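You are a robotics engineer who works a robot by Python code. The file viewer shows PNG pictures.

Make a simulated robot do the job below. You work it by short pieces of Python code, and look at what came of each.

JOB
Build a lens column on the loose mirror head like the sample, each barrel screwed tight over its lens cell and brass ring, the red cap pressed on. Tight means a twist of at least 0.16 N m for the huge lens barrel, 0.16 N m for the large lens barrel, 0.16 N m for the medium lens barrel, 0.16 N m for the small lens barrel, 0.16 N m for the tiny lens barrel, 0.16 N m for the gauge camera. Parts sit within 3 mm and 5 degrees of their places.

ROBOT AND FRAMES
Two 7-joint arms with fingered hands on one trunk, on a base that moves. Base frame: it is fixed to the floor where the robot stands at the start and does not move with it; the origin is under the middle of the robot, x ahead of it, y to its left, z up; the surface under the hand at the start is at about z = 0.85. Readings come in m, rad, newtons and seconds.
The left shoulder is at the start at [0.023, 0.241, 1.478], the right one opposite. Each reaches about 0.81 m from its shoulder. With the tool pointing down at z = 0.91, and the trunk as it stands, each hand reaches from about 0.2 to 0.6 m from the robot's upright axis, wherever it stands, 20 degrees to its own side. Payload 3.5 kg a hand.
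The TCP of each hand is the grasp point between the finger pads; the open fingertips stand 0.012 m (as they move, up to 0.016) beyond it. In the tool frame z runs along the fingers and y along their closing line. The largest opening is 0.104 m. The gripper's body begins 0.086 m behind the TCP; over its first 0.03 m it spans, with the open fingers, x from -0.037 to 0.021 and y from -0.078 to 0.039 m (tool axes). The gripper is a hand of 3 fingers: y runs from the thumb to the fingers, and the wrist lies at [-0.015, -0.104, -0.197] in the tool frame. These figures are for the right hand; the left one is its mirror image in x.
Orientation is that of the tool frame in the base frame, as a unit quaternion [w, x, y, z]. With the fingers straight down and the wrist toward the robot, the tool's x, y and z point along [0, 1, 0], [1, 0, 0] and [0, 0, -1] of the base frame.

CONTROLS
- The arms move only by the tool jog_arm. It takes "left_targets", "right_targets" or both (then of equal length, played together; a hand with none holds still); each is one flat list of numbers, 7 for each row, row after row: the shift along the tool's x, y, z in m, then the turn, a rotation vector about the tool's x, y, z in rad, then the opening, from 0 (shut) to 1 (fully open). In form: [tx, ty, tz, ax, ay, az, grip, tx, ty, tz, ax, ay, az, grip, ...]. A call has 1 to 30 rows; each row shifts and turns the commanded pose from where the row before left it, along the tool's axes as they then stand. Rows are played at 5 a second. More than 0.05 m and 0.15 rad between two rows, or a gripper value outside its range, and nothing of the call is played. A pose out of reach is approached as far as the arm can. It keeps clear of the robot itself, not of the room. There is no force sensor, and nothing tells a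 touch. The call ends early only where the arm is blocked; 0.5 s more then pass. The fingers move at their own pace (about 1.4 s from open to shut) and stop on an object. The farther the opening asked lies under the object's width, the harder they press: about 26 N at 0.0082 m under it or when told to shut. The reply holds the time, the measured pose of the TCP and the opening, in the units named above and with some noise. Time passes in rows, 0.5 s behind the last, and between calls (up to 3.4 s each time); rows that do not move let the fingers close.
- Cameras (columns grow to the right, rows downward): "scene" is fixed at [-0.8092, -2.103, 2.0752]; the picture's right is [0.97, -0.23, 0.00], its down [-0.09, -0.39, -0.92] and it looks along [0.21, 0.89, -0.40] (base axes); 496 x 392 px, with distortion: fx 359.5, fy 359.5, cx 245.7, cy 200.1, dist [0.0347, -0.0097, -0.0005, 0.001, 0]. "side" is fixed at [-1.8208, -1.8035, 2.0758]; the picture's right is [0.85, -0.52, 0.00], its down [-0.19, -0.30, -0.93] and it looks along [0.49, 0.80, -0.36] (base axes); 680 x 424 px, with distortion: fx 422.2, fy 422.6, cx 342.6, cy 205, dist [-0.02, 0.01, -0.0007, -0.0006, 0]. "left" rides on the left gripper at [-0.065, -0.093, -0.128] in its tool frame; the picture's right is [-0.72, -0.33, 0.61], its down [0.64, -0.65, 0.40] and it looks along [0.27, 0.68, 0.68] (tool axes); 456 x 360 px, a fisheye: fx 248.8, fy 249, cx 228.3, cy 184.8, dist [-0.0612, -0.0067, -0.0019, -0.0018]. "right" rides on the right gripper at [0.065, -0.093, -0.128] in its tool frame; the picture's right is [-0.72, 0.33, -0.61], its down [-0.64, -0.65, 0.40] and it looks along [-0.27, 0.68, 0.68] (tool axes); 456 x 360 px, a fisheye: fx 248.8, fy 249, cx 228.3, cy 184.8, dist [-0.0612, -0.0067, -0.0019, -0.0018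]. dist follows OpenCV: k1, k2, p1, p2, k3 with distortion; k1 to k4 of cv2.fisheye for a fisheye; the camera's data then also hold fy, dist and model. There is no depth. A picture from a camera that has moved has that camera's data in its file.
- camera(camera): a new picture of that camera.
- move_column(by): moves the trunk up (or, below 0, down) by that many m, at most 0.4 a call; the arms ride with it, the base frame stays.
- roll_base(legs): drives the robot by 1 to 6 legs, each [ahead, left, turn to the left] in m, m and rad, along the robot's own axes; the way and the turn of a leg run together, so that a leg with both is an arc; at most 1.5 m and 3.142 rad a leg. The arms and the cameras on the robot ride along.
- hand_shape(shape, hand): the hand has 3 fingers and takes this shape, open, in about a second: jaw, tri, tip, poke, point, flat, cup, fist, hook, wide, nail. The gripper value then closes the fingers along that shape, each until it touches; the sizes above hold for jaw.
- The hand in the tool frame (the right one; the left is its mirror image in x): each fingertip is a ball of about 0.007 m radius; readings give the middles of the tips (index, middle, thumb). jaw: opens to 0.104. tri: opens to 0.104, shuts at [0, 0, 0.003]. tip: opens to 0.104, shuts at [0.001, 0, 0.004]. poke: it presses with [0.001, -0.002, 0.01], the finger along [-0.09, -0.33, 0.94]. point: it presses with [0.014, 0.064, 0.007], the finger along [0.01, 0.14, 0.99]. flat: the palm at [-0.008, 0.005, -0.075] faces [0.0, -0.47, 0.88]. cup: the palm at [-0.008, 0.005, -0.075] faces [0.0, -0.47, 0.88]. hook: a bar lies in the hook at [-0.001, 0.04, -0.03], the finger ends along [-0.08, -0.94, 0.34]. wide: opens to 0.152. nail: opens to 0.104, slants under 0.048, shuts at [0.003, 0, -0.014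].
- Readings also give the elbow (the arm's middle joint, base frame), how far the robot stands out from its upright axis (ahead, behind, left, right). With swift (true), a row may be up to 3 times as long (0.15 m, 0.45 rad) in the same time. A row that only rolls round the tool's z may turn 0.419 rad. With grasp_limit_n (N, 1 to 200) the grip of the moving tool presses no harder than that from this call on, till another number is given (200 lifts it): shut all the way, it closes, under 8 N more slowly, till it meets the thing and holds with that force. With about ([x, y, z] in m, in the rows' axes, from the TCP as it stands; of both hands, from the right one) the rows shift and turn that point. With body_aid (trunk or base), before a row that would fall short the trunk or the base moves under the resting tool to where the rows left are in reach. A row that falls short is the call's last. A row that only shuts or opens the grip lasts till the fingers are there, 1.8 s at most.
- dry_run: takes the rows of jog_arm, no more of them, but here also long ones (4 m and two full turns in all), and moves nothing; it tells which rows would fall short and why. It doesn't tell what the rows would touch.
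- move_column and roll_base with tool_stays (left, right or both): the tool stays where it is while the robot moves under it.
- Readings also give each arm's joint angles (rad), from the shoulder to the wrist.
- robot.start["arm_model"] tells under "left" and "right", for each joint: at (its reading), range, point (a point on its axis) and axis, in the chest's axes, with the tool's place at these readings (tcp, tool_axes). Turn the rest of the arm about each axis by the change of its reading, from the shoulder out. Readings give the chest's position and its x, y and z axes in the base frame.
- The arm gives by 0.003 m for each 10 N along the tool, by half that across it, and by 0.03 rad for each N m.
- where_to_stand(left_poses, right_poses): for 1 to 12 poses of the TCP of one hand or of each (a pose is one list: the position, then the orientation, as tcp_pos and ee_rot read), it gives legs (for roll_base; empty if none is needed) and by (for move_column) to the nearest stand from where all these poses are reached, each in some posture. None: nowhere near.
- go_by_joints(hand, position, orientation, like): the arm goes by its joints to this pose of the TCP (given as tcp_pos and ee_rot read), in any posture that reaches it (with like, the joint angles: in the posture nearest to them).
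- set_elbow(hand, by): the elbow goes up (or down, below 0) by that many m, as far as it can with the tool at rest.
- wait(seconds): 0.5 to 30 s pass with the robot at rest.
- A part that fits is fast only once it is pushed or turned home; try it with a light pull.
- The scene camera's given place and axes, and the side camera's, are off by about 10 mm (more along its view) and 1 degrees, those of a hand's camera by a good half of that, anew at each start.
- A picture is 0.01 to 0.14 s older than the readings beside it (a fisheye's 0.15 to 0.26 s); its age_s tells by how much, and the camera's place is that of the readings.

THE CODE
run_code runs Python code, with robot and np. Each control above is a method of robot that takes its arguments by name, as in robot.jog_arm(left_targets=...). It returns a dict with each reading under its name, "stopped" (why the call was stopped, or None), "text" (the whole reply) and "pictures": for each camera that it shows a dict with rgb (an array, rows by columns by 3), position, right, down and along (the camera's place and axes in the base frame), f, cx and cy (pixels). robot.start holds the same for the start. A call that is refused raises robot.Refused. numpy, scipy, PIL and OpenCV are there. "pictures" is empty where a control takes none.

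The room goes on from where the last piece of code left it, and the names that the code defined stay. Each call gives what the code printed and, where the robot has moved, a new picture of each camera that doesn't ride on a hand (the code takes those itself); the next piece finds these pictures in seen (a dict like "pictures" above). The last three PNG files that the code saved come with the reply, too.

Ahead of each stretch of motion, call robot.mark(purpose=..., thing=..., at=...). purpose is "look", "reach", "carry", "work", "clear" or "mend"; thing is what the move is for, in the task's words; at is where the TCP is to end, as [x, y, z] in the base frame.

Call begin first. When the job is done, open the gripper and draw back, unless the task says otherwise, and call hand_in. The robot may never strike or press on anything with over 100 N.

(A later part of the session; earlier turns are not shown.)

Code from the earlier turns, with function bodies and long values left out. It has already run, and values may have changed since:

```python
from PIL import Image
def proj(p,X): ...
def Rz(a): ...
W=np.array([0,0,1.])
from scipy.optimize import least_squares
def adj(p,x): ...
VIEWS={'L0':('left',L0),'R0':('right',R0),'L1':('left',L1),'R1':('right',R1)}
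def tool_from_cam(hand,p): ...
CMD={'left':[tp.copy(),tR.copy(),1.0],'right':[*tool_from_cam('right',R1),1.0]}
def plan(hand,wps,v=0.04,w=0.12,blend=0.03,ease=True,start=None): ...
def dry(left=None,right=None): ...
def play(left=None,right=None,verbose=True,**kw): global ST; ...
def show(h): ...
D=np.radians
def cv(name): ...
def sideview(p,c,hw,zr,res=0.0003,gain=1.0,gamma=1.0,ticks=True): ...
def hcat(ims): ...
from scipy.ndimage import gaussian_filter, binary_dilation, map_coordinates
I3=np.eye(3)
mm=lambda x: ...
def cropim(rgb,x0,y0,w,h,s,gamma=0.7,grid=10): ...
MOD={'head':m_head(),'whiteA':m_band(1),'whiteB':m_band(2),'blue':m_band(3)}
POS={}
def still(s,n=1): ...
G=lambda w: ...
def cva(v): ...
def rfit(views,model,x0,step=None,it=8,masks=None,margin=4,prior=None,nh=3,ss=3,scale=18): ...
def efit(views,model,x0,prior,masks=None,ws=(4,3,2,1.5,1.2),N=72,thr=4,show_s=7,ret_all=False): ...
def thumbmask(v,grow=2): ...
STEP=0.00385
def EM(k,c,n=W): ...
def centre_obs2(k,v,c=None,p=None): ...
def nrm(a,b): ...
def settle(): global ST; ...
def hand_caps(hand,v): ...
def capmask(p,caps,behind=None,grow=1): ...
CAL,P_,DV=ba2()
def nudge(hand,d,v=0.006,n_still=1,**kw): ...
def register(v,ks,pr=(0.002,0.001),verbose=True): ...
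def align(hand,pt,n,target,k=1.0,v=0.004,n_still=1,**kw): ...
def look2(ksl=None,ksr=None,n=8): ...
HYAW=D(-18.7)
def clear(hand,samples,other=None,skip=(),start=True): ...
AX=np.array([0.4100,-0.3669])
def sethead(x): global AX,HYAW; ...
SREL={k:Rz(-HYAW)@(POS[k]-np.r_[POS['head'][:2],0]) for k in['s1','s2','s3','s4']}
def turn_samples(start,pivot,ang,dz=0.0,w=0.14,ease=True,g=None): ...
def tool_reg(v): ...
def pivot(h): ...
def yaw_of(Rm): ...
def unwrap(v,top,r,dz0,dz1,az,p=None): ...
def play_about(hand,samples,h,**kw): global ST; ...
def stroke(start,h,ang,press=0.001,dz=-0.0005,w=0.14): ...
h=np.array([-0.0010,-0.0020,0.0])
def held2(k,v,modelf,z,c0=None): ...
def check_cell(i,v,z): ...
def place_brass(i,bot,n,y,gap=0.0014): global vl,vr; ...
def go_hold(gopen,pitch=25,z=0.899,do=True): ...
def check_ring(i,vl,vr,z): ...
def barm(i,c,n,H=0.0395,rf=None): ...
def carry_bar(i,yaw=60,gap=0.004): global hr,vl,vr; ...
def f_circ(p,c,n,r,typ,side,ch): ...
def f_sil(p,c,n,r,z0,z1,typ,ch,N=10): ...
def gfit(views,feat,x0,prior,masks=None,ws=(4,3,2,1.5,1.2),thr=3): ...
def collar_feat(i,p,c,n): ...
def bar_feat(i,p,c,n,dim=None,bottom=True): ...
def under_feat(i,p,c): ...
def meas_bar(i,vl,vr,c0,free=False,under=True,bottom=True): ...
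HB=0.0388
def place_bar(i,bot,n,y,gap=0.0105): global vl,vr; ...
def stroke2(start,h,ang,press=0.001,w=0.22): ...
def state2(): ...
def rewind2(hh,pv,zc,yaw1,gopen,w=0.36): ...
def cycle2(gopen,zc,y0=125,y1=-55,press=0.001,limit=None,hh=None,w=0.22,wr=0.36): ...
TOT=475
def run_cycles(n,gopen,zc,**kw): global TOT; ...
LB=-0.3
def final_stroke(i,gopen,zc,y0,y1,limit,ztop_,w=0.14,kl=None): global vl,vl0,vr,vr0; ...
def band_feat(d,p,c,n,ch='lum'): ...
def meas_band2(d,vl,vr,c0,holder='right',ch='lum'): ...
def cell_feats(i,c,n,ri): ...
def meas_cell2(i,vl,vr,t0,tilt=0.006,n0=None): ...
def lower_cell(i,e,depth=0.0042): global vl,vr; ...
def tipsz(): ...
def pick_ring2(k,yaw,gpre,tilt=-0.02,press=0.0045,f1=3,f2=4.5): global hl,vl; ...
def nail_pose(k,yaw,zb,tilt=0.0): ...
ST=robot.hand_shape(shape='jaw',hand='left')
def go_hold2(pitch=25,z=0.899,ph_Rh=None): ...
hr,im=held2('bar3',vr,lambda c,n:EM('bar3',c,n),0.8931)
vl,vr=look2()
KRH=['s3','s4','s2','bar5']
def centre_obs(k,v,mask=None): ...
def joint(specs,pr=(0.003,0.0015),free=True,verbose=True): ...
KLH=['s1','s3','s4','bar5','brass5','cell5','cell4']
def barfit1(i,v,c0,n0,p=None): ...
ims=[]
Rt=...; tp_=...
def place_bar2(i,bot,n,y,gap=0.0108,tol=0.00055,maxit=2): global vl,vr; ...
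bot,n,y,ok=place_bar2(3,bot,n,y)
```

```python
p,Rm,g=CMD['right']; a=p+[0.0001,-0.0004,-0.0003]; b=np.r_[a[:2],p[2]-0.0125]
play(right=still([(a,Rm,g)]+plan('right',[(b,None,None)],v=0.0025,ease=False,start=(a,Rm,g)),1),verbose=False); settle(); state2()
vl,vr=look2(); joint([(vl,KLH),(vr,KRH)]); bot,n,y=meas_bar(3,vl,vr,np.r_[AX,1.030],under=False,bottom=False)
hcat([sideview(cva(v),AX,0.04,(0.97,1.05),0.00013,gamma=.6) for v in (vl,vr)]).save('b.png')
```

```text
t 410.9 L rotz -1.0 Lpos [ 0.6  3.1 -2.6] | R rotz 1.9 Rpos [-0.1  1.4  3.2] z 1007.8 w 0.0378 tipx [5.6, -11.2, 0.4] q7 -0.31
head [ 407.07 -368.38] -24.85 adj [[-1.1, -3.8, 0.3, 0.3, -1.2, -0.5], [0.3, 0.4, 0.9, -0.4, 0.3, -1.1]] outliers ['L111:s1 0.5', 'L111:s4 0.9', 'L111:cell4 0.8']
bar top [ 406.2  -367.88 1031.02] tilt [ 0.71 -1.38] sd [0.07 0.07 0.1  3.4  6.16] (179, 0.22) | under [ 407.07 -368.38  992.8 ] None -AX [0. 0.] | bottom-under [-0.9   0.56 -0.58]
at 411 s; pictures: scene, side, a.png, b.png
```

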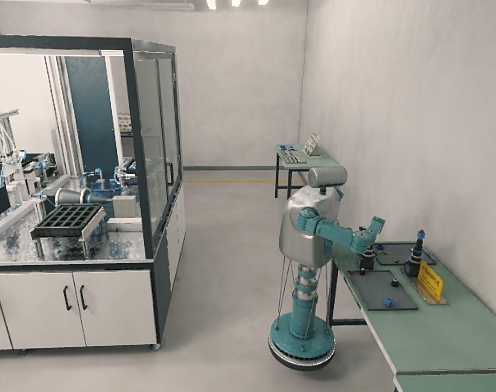

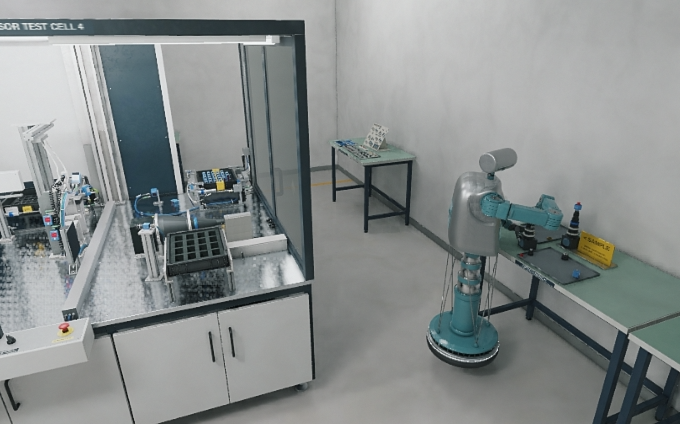

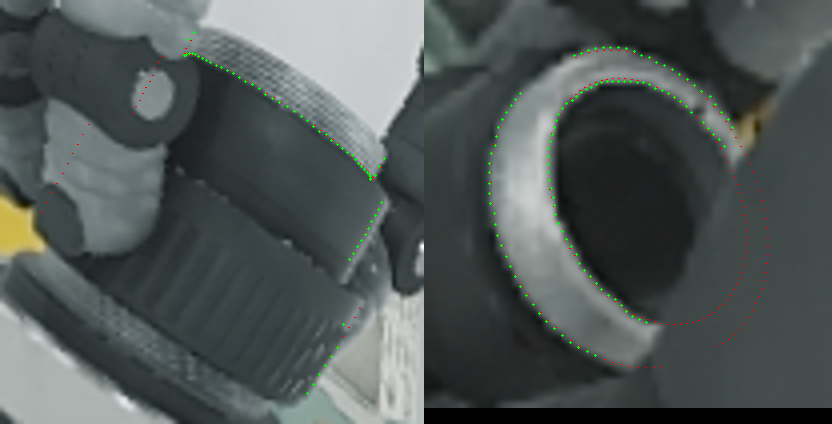

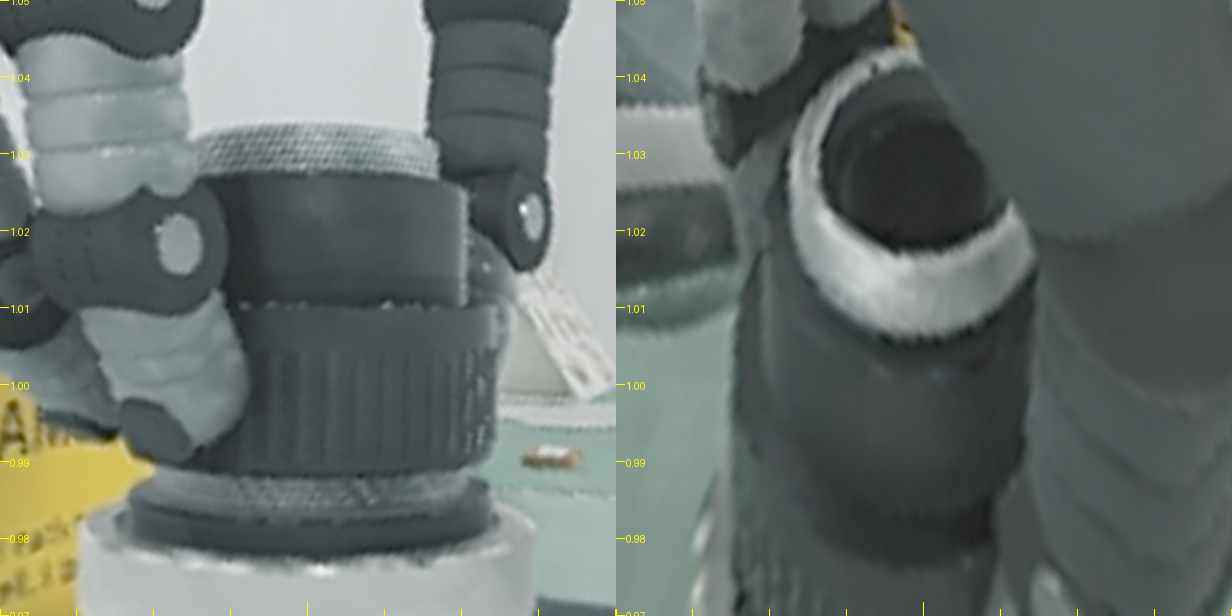

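```python
robot.mark(purpose='work',thing='medium lens barrel, screw it down',at=[float(AX[0]),float(AX[1]),1.005])
nudge('right',[0.0003,-0.0002,-0.0022],v=0.0015); state2()
vl0,vr0=look2(); joint([(vl0,KLH),(vr0,KRH)],verbose=False); bot,n,y=meas_bar(3,vl0,vr0,np.r_[AX,1.030],under=False,bottom=False)
h1=np.r_[-0.0007,-0.002,0]; print(pivot(h1),AX)
```

```text
t 411.6 L rotz -0.9 Lpos [ 0.6  3.1 -2.5] | R rotz 2.8 Rpos [-0.8  2.2  3.7] z 1006.1 w 0.038 tipx [5.4, -11.2, 0.4] q7 -0.32
head [ 406.94 -368.27] -24.79 adj [[-1.0, -4.2, 0.5, 0.2, -1.3, -0.6], [0.4, 0.0, -0.0, 0.0, -0.3, -0.7]] outliers ['L112:s1 0.6', 'L112:s4 0.8', 'L112:cell4 0.9']
bar top [ 406.44 -367.9  1029.59] tilt [10.   -4.45] sd [0.06 0.07 0.1  3.51 6.41] (174, 0.22) | under [ 406.94 -368.27  992.8 ] None -AX [0. 0.] | bottom-under [-0.88  0.55 -2.01]
[ 0.40780202 -0.36927456  1.00240969] [ 0.40693622 -0.36827265]
at 412 s; pictures: scene, side, a.png
```

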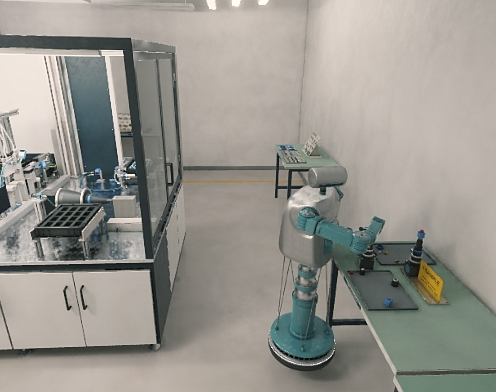

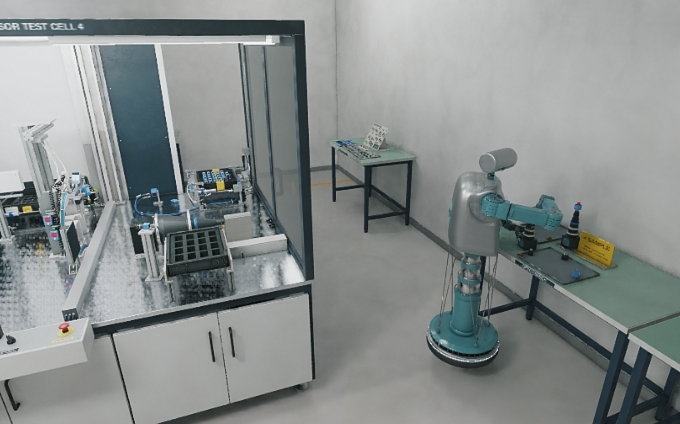

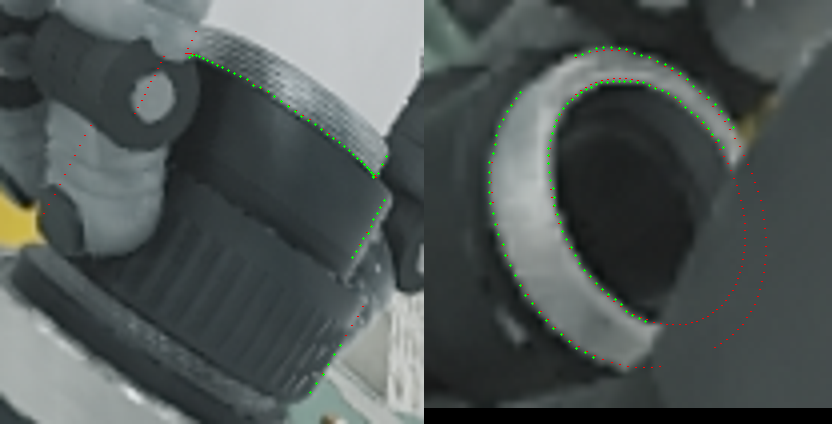

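```python
h1=np.r_[-0.0008,-0.0024,0]
s=stroke(CMD['right'],h1,-55-yaw_of(CMD['right'][1]),press=0.001,dz=-0.0004,w=0.14)
clear('right',s,[CMD['left']]); dry(right=s)
play_about('right',still(s,1),h1); settle(); state2()
vl,vr=look2(); joint([(vl,KLH)])
def topz3(v,i,z0,show_=False):
    """height of barrel i's top from a side view: the collar's lower edge and the silhouettes"""
    p=cva(v); m=thumbmask(v)|capmask(p,hand_caps('right','R'+v[1:]),np.r_[AX,z0],grow=3); d=np.r_[AX,z0]-p['position']; a=np.cross(d,W); a/=np.linalg.norm(a); c=lambda x:np.r_[AX,z0]+x[0]*a+x[1]*W
    x,sd,q,im=gfit([p],lambda x,j,p:bar_feat(i,p,c(x),W,bottom=False),[0,0],[.003,.005],masks=[m],ws=(3,2,1.5,1.2))
    if show_: im.save('c.png')
    return np.round(np.r_[x[0],c(x)[2]]*1e3,2).tolist(),q
print(topz3(vl0,3,1.0295),topz3(vl,3,1.0295,True))
hcat([sideview(cva(v),AX,0.04,(0.97,1.05),0.00013,gamma=.6) for v in (vl0,vl)]).save('b.png')
```

```text
right rows 16 wrist 0.360..0.427 column -6@16 chest 22@16
dry every row is in reach
t 415.7 L rotz 0.6 Lpos [ 0.9  3.4 -2.3] | R rotz 5.9 Rpos [-0.1 -0.1  5. ] z 1006.0 w 0.0375 tipx [5.4, -11.2, 0.0] q7 2.09
head [ 406.61 -368.54] -24.68 adj [[-0.0, -4.3, 0.6, -0.5, -1.7, -0.5]] outliers ['L113:s1 0.8', 'L113:s4 0.6', 'L113:cell4 0.9']
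([0.37, 1029.7], (62, 0.17)) ([-0.3, 1029.44], (45, 0.36))
at 416 s; pictures: scene, side, c.png, b.png
```

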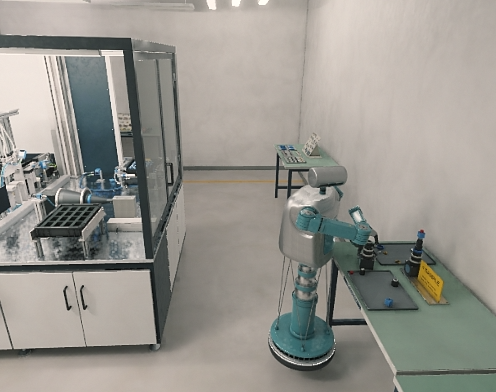

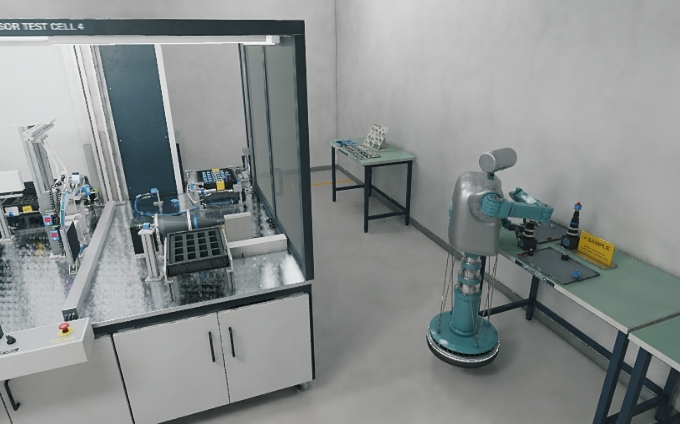

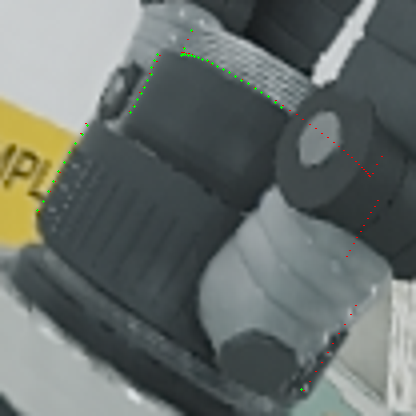

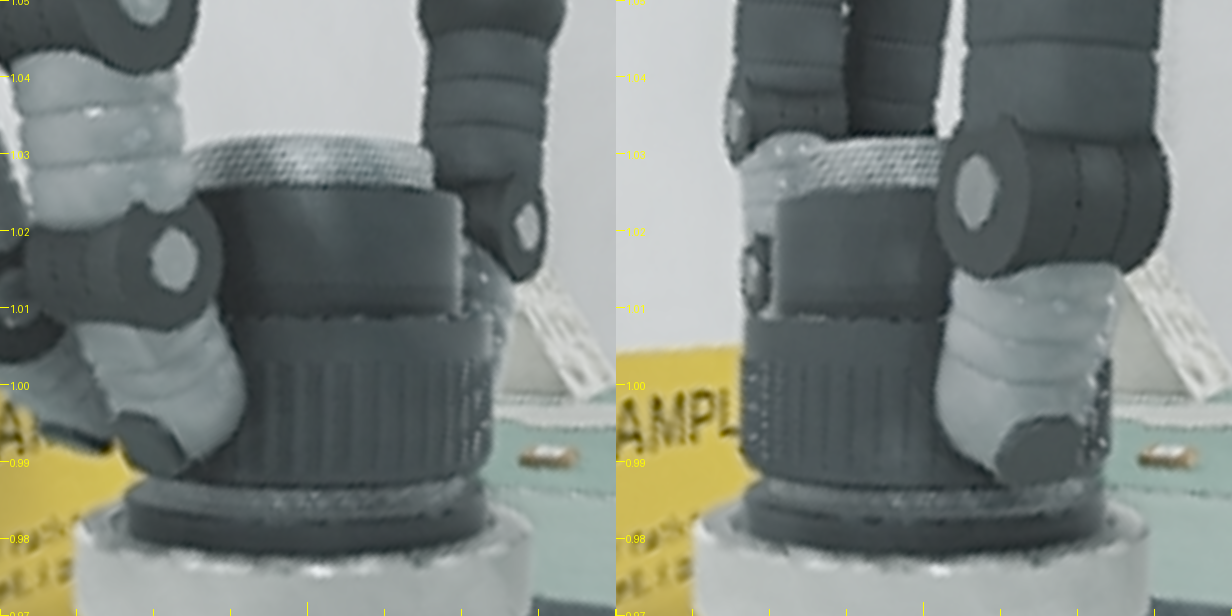

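```python
def run_cycles(n,gopen,zc,**kw):
    global TOT
    for j in range(n):
        r=cycle2(gopen,zc-0.0005*j,**kw)
        if r is None: break
        TOT+=kw.get('y0',125)-kw.get('y1',-55)
        if r[0]<LB-6 or abs(r[2])>2.5: print('twist shows'); break
    print('total',TOT)
TOT=115; LB=0; PV=np.array([0.4072,-0.3694])
s1=rewind2(h,PV,1.004,125,G(0.054)); s2=stroke2(s1[-1],h,-180); clear('right',s1+s2,[CMD['left']]); dry(right=s1+s2[:14])
run_cycles(2,G(0.054),1.004,limit=11)
vl,vr=look2(); joint([(vl,KLH)]); print(topz3(vl,3,1.0285))
hcat([sideview(cva(v),AX,0.04,(0.97,1.05),0.00013,gamma=.6) for v in (vl,)]).save('b.png')
```

```text
right rows 28 wrist 0.363..0.532 column -6@0 chest 24@0
dry every row is in reach
gripped: t 420.6 L rotz 7.9 Lpos [ 2.9  3.  -1.8] | R rotz 1.0 Rpos [-0.6  2.   3.1] z 1007.1 w 0.0388 tipx [5.8, -11.2, 0.0] q7 -1.64
turned:  t 424.3 L rotz 2.7 Lpos [ 3.2  1.9 -2.1] | R rotz 0.5 Rpos [ 1.8 -0.2  3.9] z 1006.9 w 0.0382 tipx [5.9, -11.2, 0.0] q7 2.10
gripped: t 429.3 L rotz 0.3 Lpos [ 2.8  1.9 -2. ] | R rotz 1.1 Rpos [-2.2  1.3  2.5] z 1006.0 w 0.0392 tipx [5.9, -10.8, 0.1] q7 -1.65
turned:  t 433.0 L rotz -1.8 Lpos [ 2.   2.  -2.6] | R rotz 5.6 Rpos [ 0.1 -0.3  3.9] z 1006.4 w 0.0368 tipx [5.9, -10.8, -0.8] q7 2.11
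total 475
head [ 406.64 -369.01] -26.1 adj [[-2.9, -3.3, 1.2, -0.3, -0.2, -0.5]] outliers ['L114:s4 1.5', 'L114:cell4 0.8']
([-0.29, 1028.42], (46, 0.28))
at 433 s; pictures: scene, side, b.png
```

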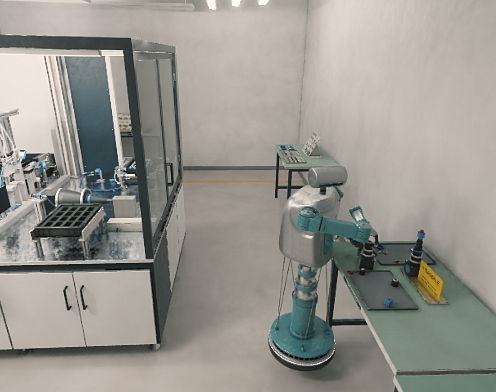

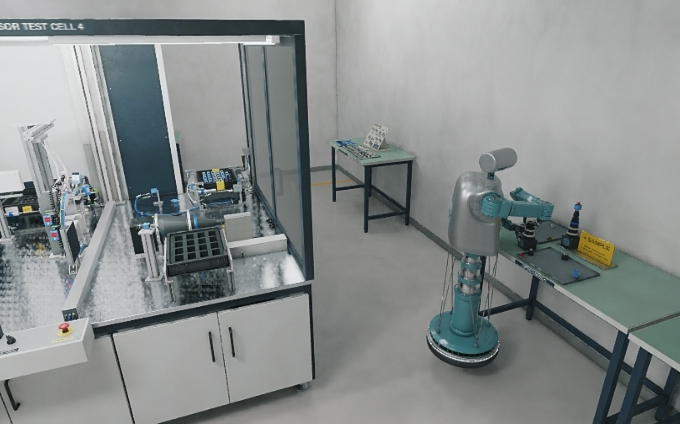

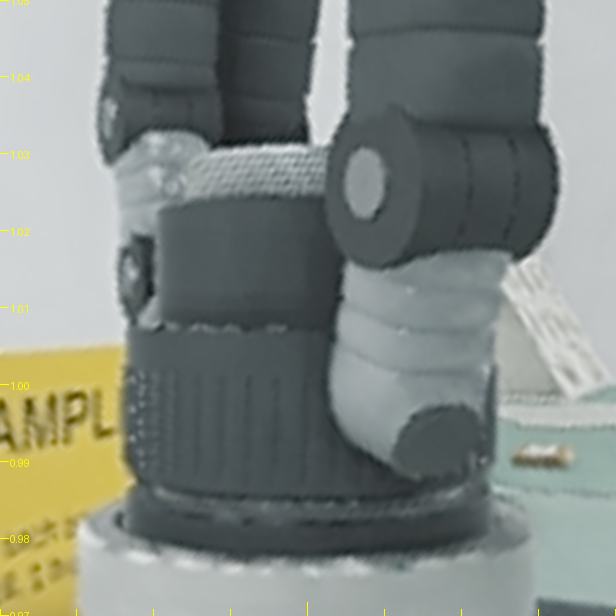

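```python
LB=-1; PV=np.array([0.4070,-0.3696])
run_cycles(3,G(0.054),1.0027)
vl,vr=look2(); joint([(vl,KLH)]); print(topz3(vl,3,1.027)); print(ST['left_fingertips'])
hcat([sideview(cva(v),AX,0.04,(0.97,1.05),0.00013,gamma=.6) for v in (vl,)]).save('b.png')
```

```text
gripped: t 438.0 L rotz -1.6 Lpos [ 2.2  2.3 -2.7] | R rotz 4.3 Rpos [-1.4  2.2  3. ] z 1005.7 w 0.0396 tipx [6.4, -11.0, -0.8] q7 -1.65
turned:  t 441.8 L rotz -0.3 Lpos [ 2.   2.5 -2.6] | R rotz 7.6 Rpos [ 0.6 -1.2  3.6] z 1005.4 w 0.0369 tipx [6.4, -10.4, -0.8] q7 2.10
gripped: t 447.0 L rotz 0.4 Lpos [ 2.2  2.5 -2.6] | R rotz 5.1 Rpos [-0.3  1.8  3.7] z 1005.9 w 0.037 tipx [6.2, -10.9, -0.8] q7 -1.66
turned:  t 450.6 L rotz 0.5 Lpos [ 2.2  2.5 -2.6] | R rotz 8.9 Rpos [ 0.6 -1.   3.3] z 1004.5 w 0.0374 tipx [6.2, -10.9, -0.8] q7 2.10
gripped: t 455.6 L rotz -0.6 Lpos [ 1.8  1.9 -1.6] | R rotz 5.8 Rpos [-0.5  2.3  2.4] z 1004.1 w 0.0401 tipx [6.2, -10.9, -0.8] q7 -1.65
turned:  t 459.2 L rotz -2.7 Lpos [ 1.5  1.6 -1.7] | R rotz 7.0 Rpos [ 0.8 -1.1  4.2] z 1004.9 w 0.0367 tipx [6.7, -10.9, -0.8] q7 2.08
total 1015
head [ 406.62 -369.22] -25.59 adj [[-0.7, -0.4, 1.9, 0.3, -0.2, -0.7]] outliers ['L115:s1 1.1', 'L115:cell4 0.7']
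([-0.56, 1027.17], (46, 0.25))
[[-0.0046, 0.0487, 0.0065], [0.0115, 0.0432, 0.005], [0.0003, -0.0466, 0.0025]]
at 459 s; pictures: scene, side, b.png
```

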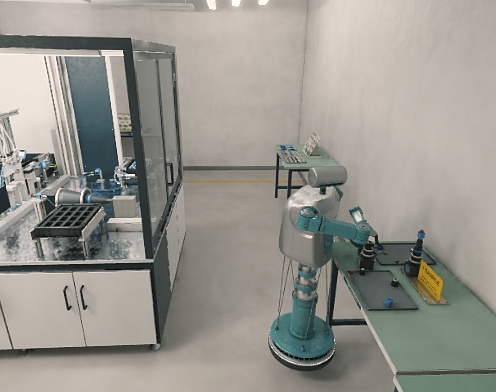

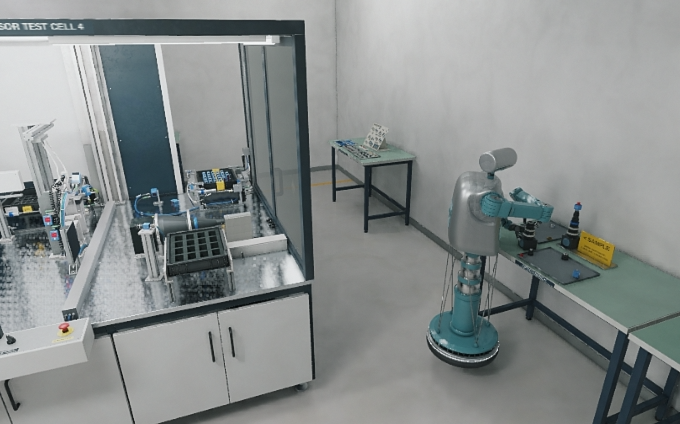

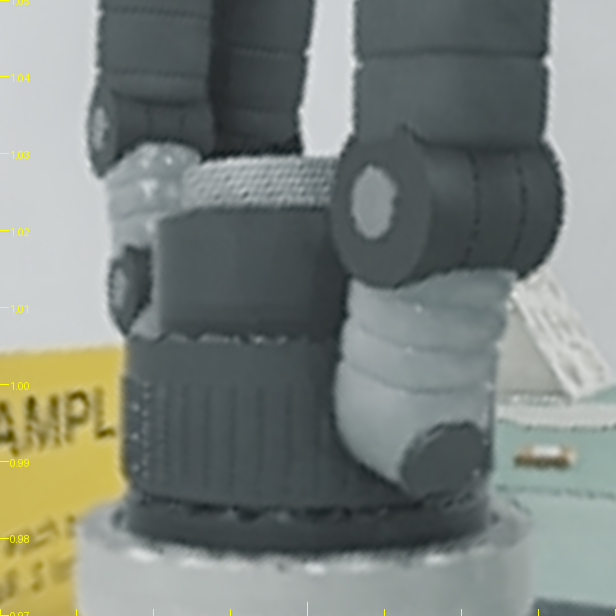

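```python
def final_stroke(i,gopen,zc,y0,y1,limit,ztop_,w=0.14,kl=None):
    global vl,vr,vl0,vr0
    s1=rewind2(h,PV,zc,y0,gopen); s1=s1+[(s1[-1][0],s1[-1][1],0.0)]
    play_about('right',s1,h,grasp_limit_n=limit); settle(); print('gripped: ',end=''); state2()
    vl0,vr0=look2(); joint([(vl0,kl or KLH)])
    play_about('right',still(stroke2(CMD['right'],h,y1-y0,press=0.001,w=w),1),h); settle(); print('turned:  ',end=''); state2()
    vl,vr=look2(); joint([(vl,kl or KLH)]); print(topz3(vl0,i,ztop_),topz3(vl,i,ztop_)); print(ST['right_fingertips'],ST['left_fingertips'])
    hcat([sideview(cva(v),AX,0.04,(ztop_-0.06,ztop_+0.02),0.00013,gamma=.6) for v in (vl0,vl)]).save('a.png')
robot.mark(purpose='work',thing='medium lens barrel, tighten it',at=[0.408,-0.370,1.004])
final_stroke(3,G(0.054),1.0013,75,-35,15,1.027)
```

```text
gripped: t 464.3 L rotz -2.0 Lpos [ 2.1  1.7 -2.3] | R rotz 9.6 Rpos [-0.5  2.1  2.2] z 1003.5 w 0.0386 tipx [6.7, -11.9, -0.3] q7 -0.70
head [ 406.47 -369.51] -25.67 adj [[-1.1, -2.3, 0.9, -1.2, -0.4, -0.4]] outliers ['L116:s1 0.8', 'L116:cell4 0.8']
turned:  t 468.2 L rotz -2.8 Lpos [ 3.6 -0.1 -0.3] | R rotz 9.9 Rpos [2.7 2.2 5.3] z 1005.6 w 0.0343 tipx [8.1, -11.0, 3.2] q7 1.80
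head [ 405.86 -368.08] -23.24 adj [[0.3, -1.1, -3.6, -0.7, 0.2, -0.0]] outliers ['L117:s1 1.1', 'L117:s3 1.8', 'L117:s4 4.7', 'L117:brass5 0.7']
([-0.02, 1026.94], (47, 0.16)) ([0.27, 1028.36], (33, 0.29))
[[0.0081, 0.0191, 0.003], [-0.011, 0.025, 0.0037], [0.0032, -0.0263, 0.0031]] [[-0.0066, 0.0504, 0.0051], [0.0115, 0.0432, 0.005], [-0.0008, -0.0479, 0.0044]]
at 468 s; pictures: scene, side, a.png
```

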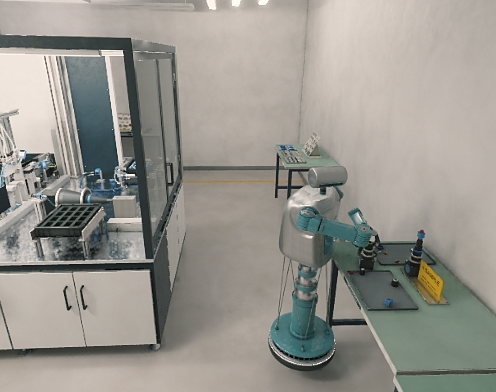

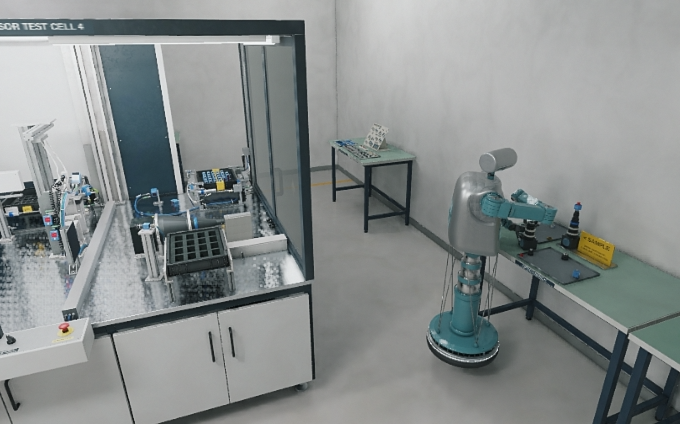

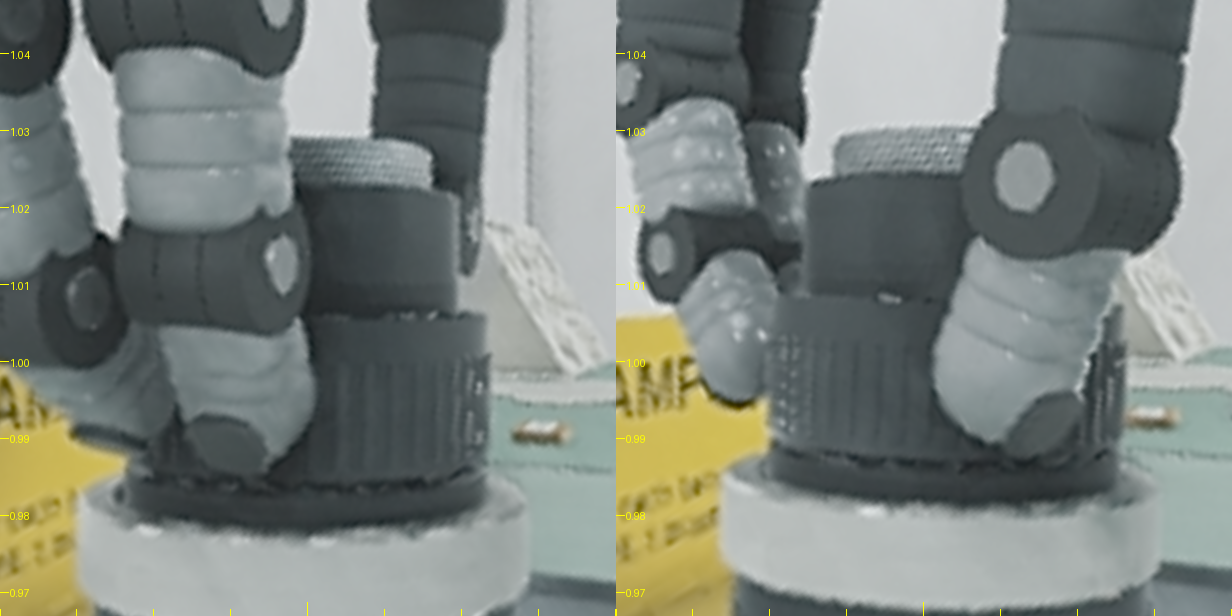

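```python
def big(v,s=2): return Image.fromarray((255*(np.clip(VIEWS[v][1]['rgb'],0,255)/255)**0.7).astype(np.uint8)).resize((456*s,360*s),Image.BICUBIC)
hcat([big(vl0),big(vl)]).save('a.png'); hcat([big(vr0),big(vr)]).save('b.png')
show('left'); show('right')
for v in (vl0,vl):
    register(v,['bar5','brass5','cell5','cell4','brass4'],pr=(0.002,0.0015))
    p=cva(v); print(v,[(k,np.round(centre_obs(k,v)[0]-proj(p,POS[k]),2).tolist()) for k in ('s1','s3','s4')])
hcat([sideview(cva(v),AX,0.06,(0.84,1.05),0.00025,gamma=.6) for v in (vl0,vl)]).save('c.png')
```

```text
left t 468.2 pos [ 0.4197 -0.352   0.8992] meas-cmd mm [ 3.6 -0.1 -0.3] rot mrad [ 3.7 -5.1 -2.8] w 0.0863 q [-0.58  0.26  0.02  2.25  1.01 -0.5   0.42]
right t 468.2 pos [ 0.4119 -0.3677  1.0056] meas-cmd mm [2.7 2.2 5.3] rot mrad [  3.7 -12.2   9.9] w 0.0343 q [ 1.5  -0.16 -1.62  1.9   0.77 -1.78  1.8 ]
L116 pre px [[0.54, 0.15], [0.28, 0.17], [0.16, 0.54], [0.58, -0.9], [0.73, 0.13]] adj [-1.92 -1.67  0.06 -0.96 -0.14 -0.36] post 0.75
L116 [('s1', [1.8, -2.67]), ('s3', [0.13, 0.03]), ('s4', [-3.46, -1.72])]
L117 pre px [[0.64, 1.1], [0.48, 0.72], [0.0, 0.0], [1.04, -0.27], [0.83, 0.71]] adj [ 1.07  0.32 -4.67 -0.27  0.35  0.12] post 0.6
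L117 [('s1', [-3.37, -0.83]), ('s3', [1.73, 0.05]), ('s4', [-2.71, 2.1])]
at 468 s; pictures: a.png, b.png, c.png
```

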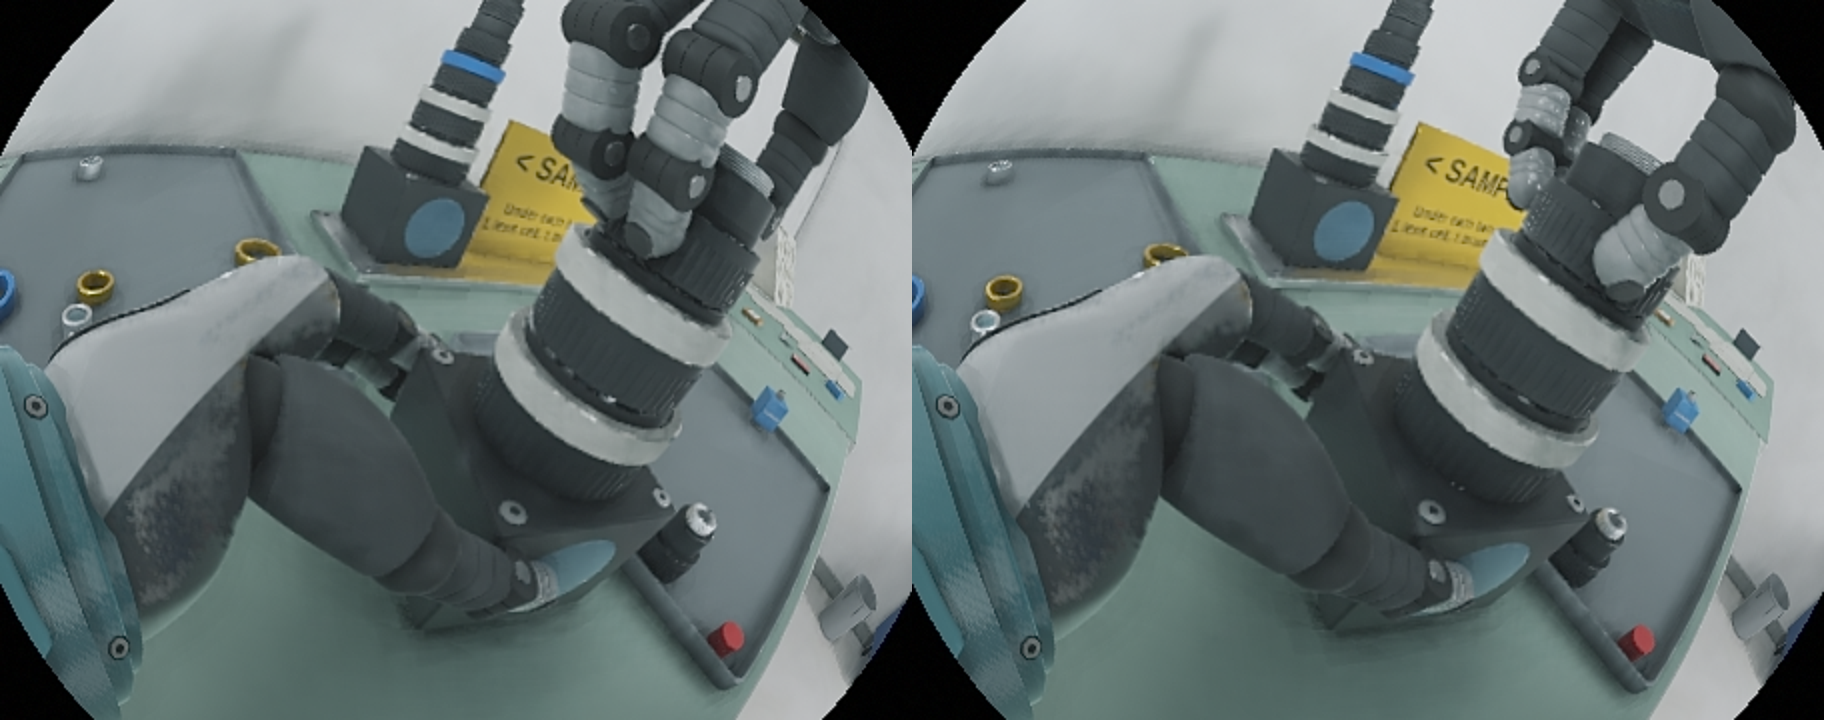

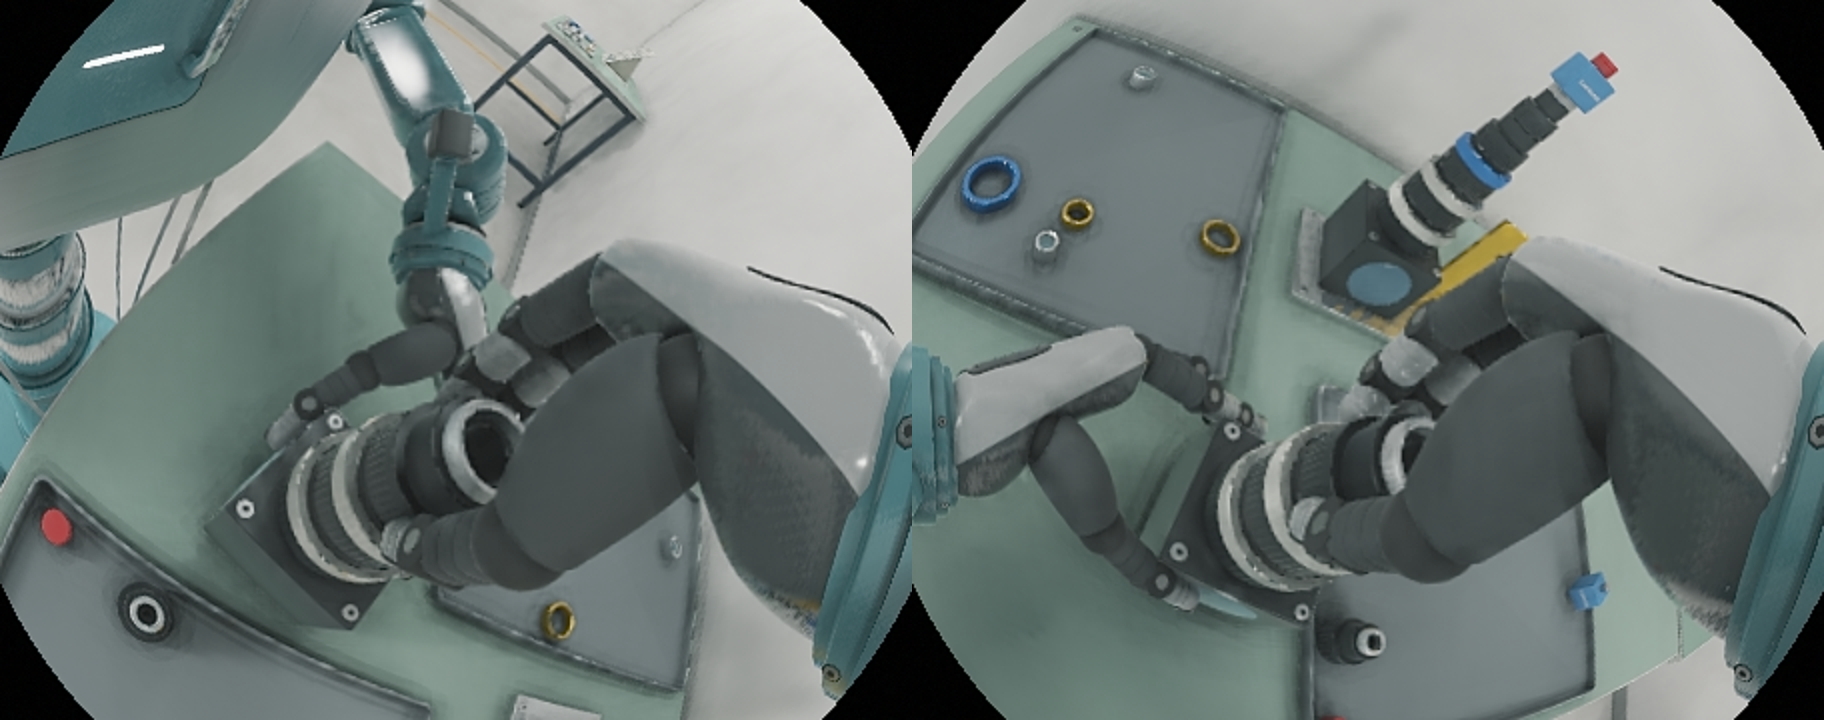

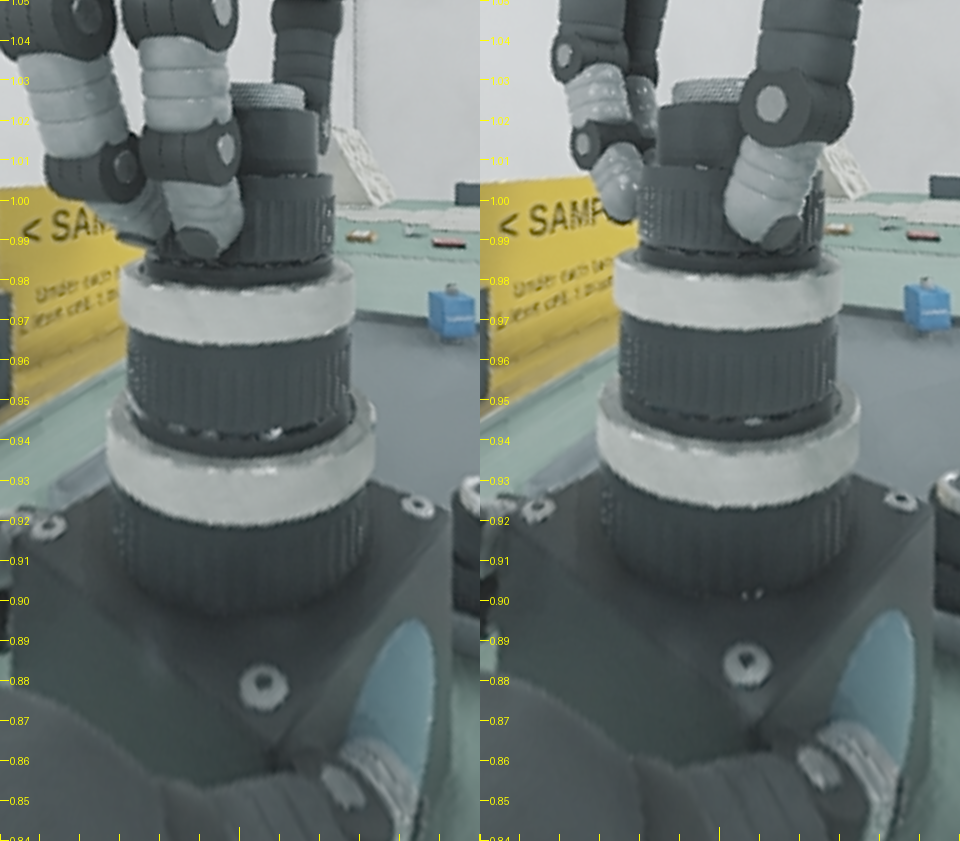

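```python
robot.mark(purpose='work',thing='medium lens barrel, check that it is tight',at=[0.408,-0.370,1.004])
p,Rm,g=CMD['right']; play(right=[(p,Rm,G(0.056))],verbose=False); settle(); state2(); print(ST['left_fingertips'])
vl,vr=look2(); joint([(vl,KLH),(vr,['s1','s3','s4','bar5','brass4','brass5','cell5'])]); print(topz3(vl,3,1.027))
x,sd,q,im=efit([cva(vr)],lambda x:EM('bar3',x[:3]),np.r_[AX,1.0268],[.004,.004,.0002],masks=[thumbmask(vr)]); print(mm(x),q)
hcat([im]+[sideview(cva(v),AX,0.06,(0.84,1.05),0.00025,gamma=.6) for v in (vl0,vl)]).save('c.png')
```

```text
t 470.2 L rotz -0.0 Lpos [ 3.5  1.7 -2.3] | R rotz 6.0 Rpos [1.9 1.  3.3] z 1003.6 w 0.0564 tipx [6.6, -11.1, 0.6] q7 1.80
[[-0.0043, 0.051, 0.0047], [0.0115, 0.0432, 0.005], [-0.0003, -0.0478, 0.0037]]
head [ 406.77 -369.79] -26.33 adj [[-1.4, -2.9, -2.0, -0.6, -0.3, -0.5], [0.5, 0.1, 1.5, -1.6, -0.1, -0.8]] outliers ['L118:cell4 0.8', 'R118:s1 1.9']
([-0.08, 1026.86], (64, 0.22))
[ 406.77 -369.67 1026.84] (80, 0.18)
at 470 s; pictures: scene, side, c.png
```

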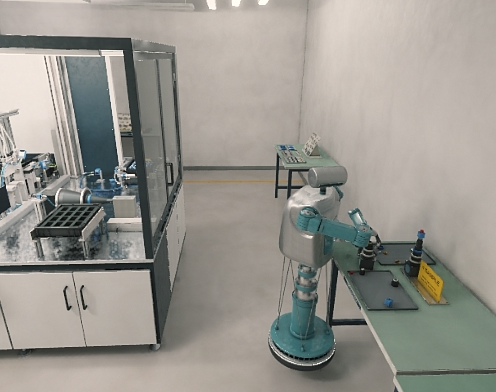

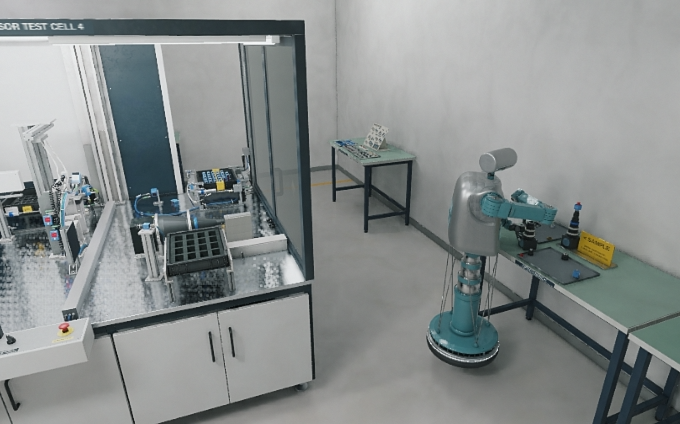

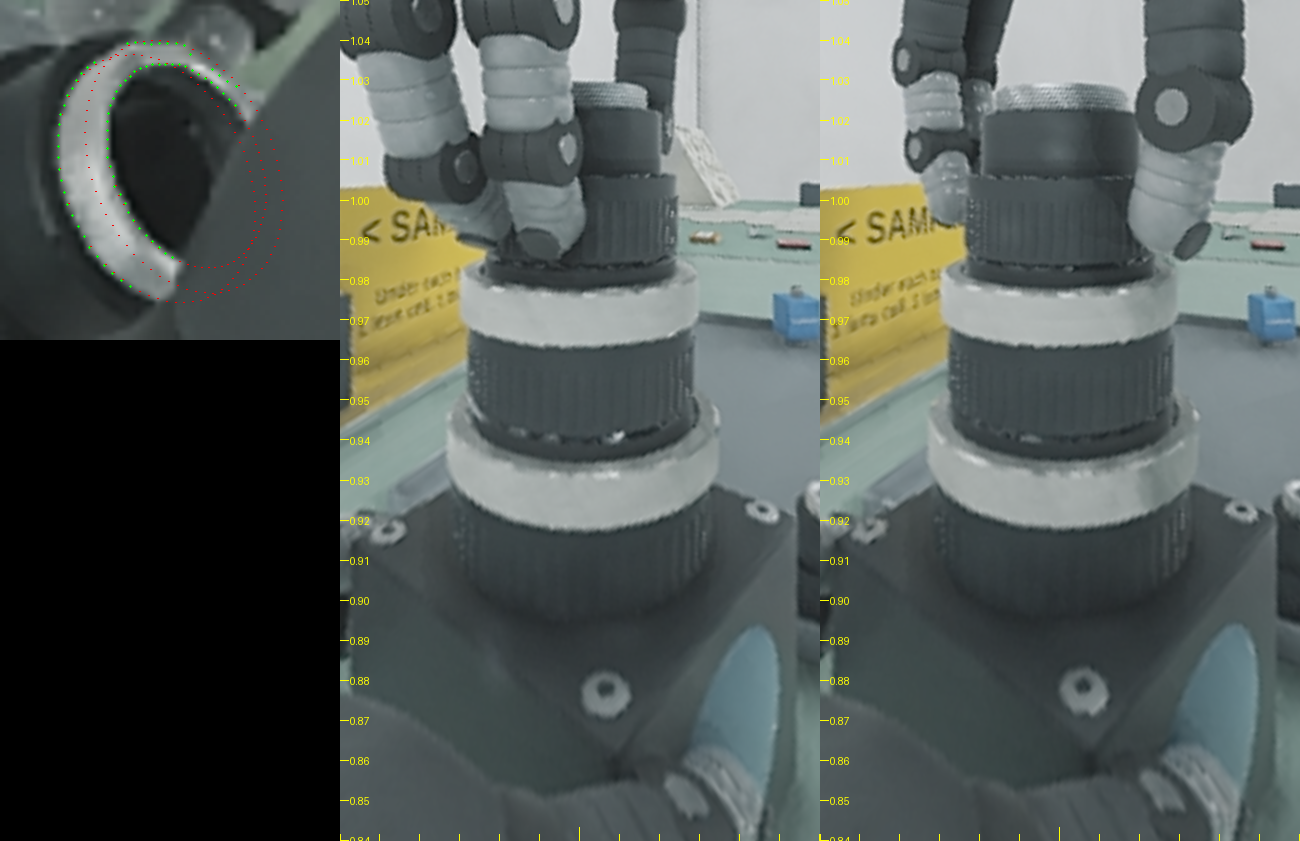

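```python
def knurl_sig(v,i,zt,span=32):
    p=cva(v); d=np.array(p['position'])[:2]-AX; a0=np.arctan2(d[1],d[0]); az=a0+D(np.arange(-span,span,0.1))
    u=unwrap(v,np.r_[AX,zt],0.0311-STEP*(i-1),0.026,0.036,az,p=p); u=u-gaussian_filter(u,(0,40)); return u.mean(0)
def knurl_phase(v,i,zt,per=7.5):
    u=knurl_sig(v,i,zt); a=np.arange(len(u))*0.1; z=(u*np.hanning(len(u))*np.exp(-2j*np.pi*a/per)).sum(); return -np.angle(z)/2/np.pi*per,abs(z)/len(u)
for i,zt in ((3,1.0268),(2,0.9928),(1,0.9587)):
    u=knurl_sig(vl,i,zt); pers=np.arange(4,14,0.05); am=[abs((u*np.hanning(len(u))*np.exp(-2j*np.pi*np.arange(len(u))*0.1/pp)).sum())/len(u) for pp in pers]; print(i,pers[np.argmax(am)],max(am))
tp_,Rt=tool_from_cam('right',VIEWS[vr][1]); hh,im=held2('bar3',vr,lambda c,n:EM('bar3',c,n),None,c0=np.r_[AX,tp_[2]+0.0232])
```

```text
3 7.849999999999986 0.4704657135327692
2 7.7999999999999865 0.26363815667172286
1 7.599999999999987 0.14928405335396835
bar3 [ 408.16 -369.67 1027.66] (81, 0.19) in tool [ -2.29  -1.91 -24.04] level in tool [1.48 2.44]
at 470 s; pictures: none, as the robot has not moved
```

```python
def snug(i,zt,step=-4,nmax=6,dl=6.5,thumb=3.0,kl=None):
    global vl,vr
    def rd():
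        global vl,vr
        vl,vr=look2(); joint([(vl,kl or KLH)],verbose=False); r=state2()
        print('     yaw %.1f head %.2f AX %s knurl'%(yaw_of(CMD['right'][1]),np.degrees(HYAW),mm(AX)),[tuple(np.round(knurl_phase(vl,j,z_,7.6),2)) for j,z_ in ((i,zt),(i-1,zt-0.034))],'tips y',[round(t[1]*1e3,1) for t in ST['right_fingertips']]); return r
    r0=rd()
    for k in range(nmax):
        s=turn_samples(CMD['right'],pivot(h),D(step),w=0.1,ease=False,g=0.0); play_about('right',still(s,1),h); settle(); r=rd()
        if r[0]<r0[0]-dl or abs(r[2]-r0[2])>thumb: print('twist reached'); break
PV=np.array([0.4065,-0.3706])
s1=rewind2(h,PV,1.0008,5,G(0.056),w=0.2)[1:]; s1=s1+[(s1[-1][0],s1[-1][1],0.0)]
play_about('right',s1,h,grasp_limit_n=14); settle()
snug(3,1.0268)
```

```text
head [ 406.76 -370.52] -26.82 adj [[-1.9, -2.8, -0.6, -1.4, -0.7, -0.1]] outliers ['L119:s4 1.2', 'L119:cell4 0.8']
t 473.6 L rotz -2.6 Lpos [ 3.3  2.2 -2.9] | R rotz 10.6 Rpos [-1.   0.6  2.2] z 1003.0 w 0.0397 tipx [5.8, -12.5, 0.1] q7 1.15
     yaw 5.0 head -26.82 AX [ 406.76 -370.52] knurl [(np.float64(0.3), np.float64(0.64)), (np.float64(2.48), np.float64(0.27))] tips y [24.4, 24.4, -30.3]
head [ 406.51 -370.51] -26.65 adj [[-0.3, -1.7, -0.5, -1.4, -1.2, 0.1]] outliers ['L120:s1 0.8', 'L120:cell4 1.1']
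t 475.2 L rotz -2.3 Lpos [ 3.3  2.2 -2.9] | R rotz 16.3 Rpos [0.6 1.4 2.7] z 1003.5 w 0.0379 tipx [5.8, -11.9, -1.9] q7 1.23
     yaw 1.0 head -26.65 AX [ 406.51 -370.51] knurl [(np.float64(0.09), np.float64(0.64)), (np.float64(2.18), np.float64(0.29))] tips y [24.4, 24.4, -30.6]
head [ 406.28 -370.68] -27.31 adj [[-1.4, -3.7, 1.1, -0.9, -1.2, -0.5]] outliers ['L121:s4 1.2', 'L121:cell4 0.8']
t 476.6 L rotz -7.6 Lpos [ 2.4  1.9 -2.7] | R rotz 20.0 Rpos [-0.8  0.4  2.3] z 1003.1 w 0.0383 tipx [7.2, -11.2, -1.9] q7 1.29
     yaw -3.0 head -27.31 AX [ 406.28 -370.68] knurl [(np.float64(0.36), np.float64(0.61)), (np.float64(2.45), np.float64(0.26))] tips y [24.5, 25.5, -30.6]
head [ 405.9 -370.6] -27.44 adj [[-0.0, -2.5, -0.2, -0.8, -1.4, -0.0]] outliers ['L122:s1 0.8', 'L122:s4 0.5', 'L122:cell4 0.8']
t 477.7 L rotz -9.3 Lpos [ 2.4  2.  -2.7] | R rotz 15.8 Rpos [0.5 1.9 3.6] z 1004.4 w 0.0382 tipx [5.9, -12.0, 2.6] q7 1.36
     yaw -7.0 head -27.44 AX [ 405.9 -370.6] knurl [(np.float64(-0.11), np.float64(0.6)), (np.float64(2.0), np.float64(0.26))] tips y [23.5, 25.4, -30.6]
twist reached
at 478 s; pictures: scene, side
```

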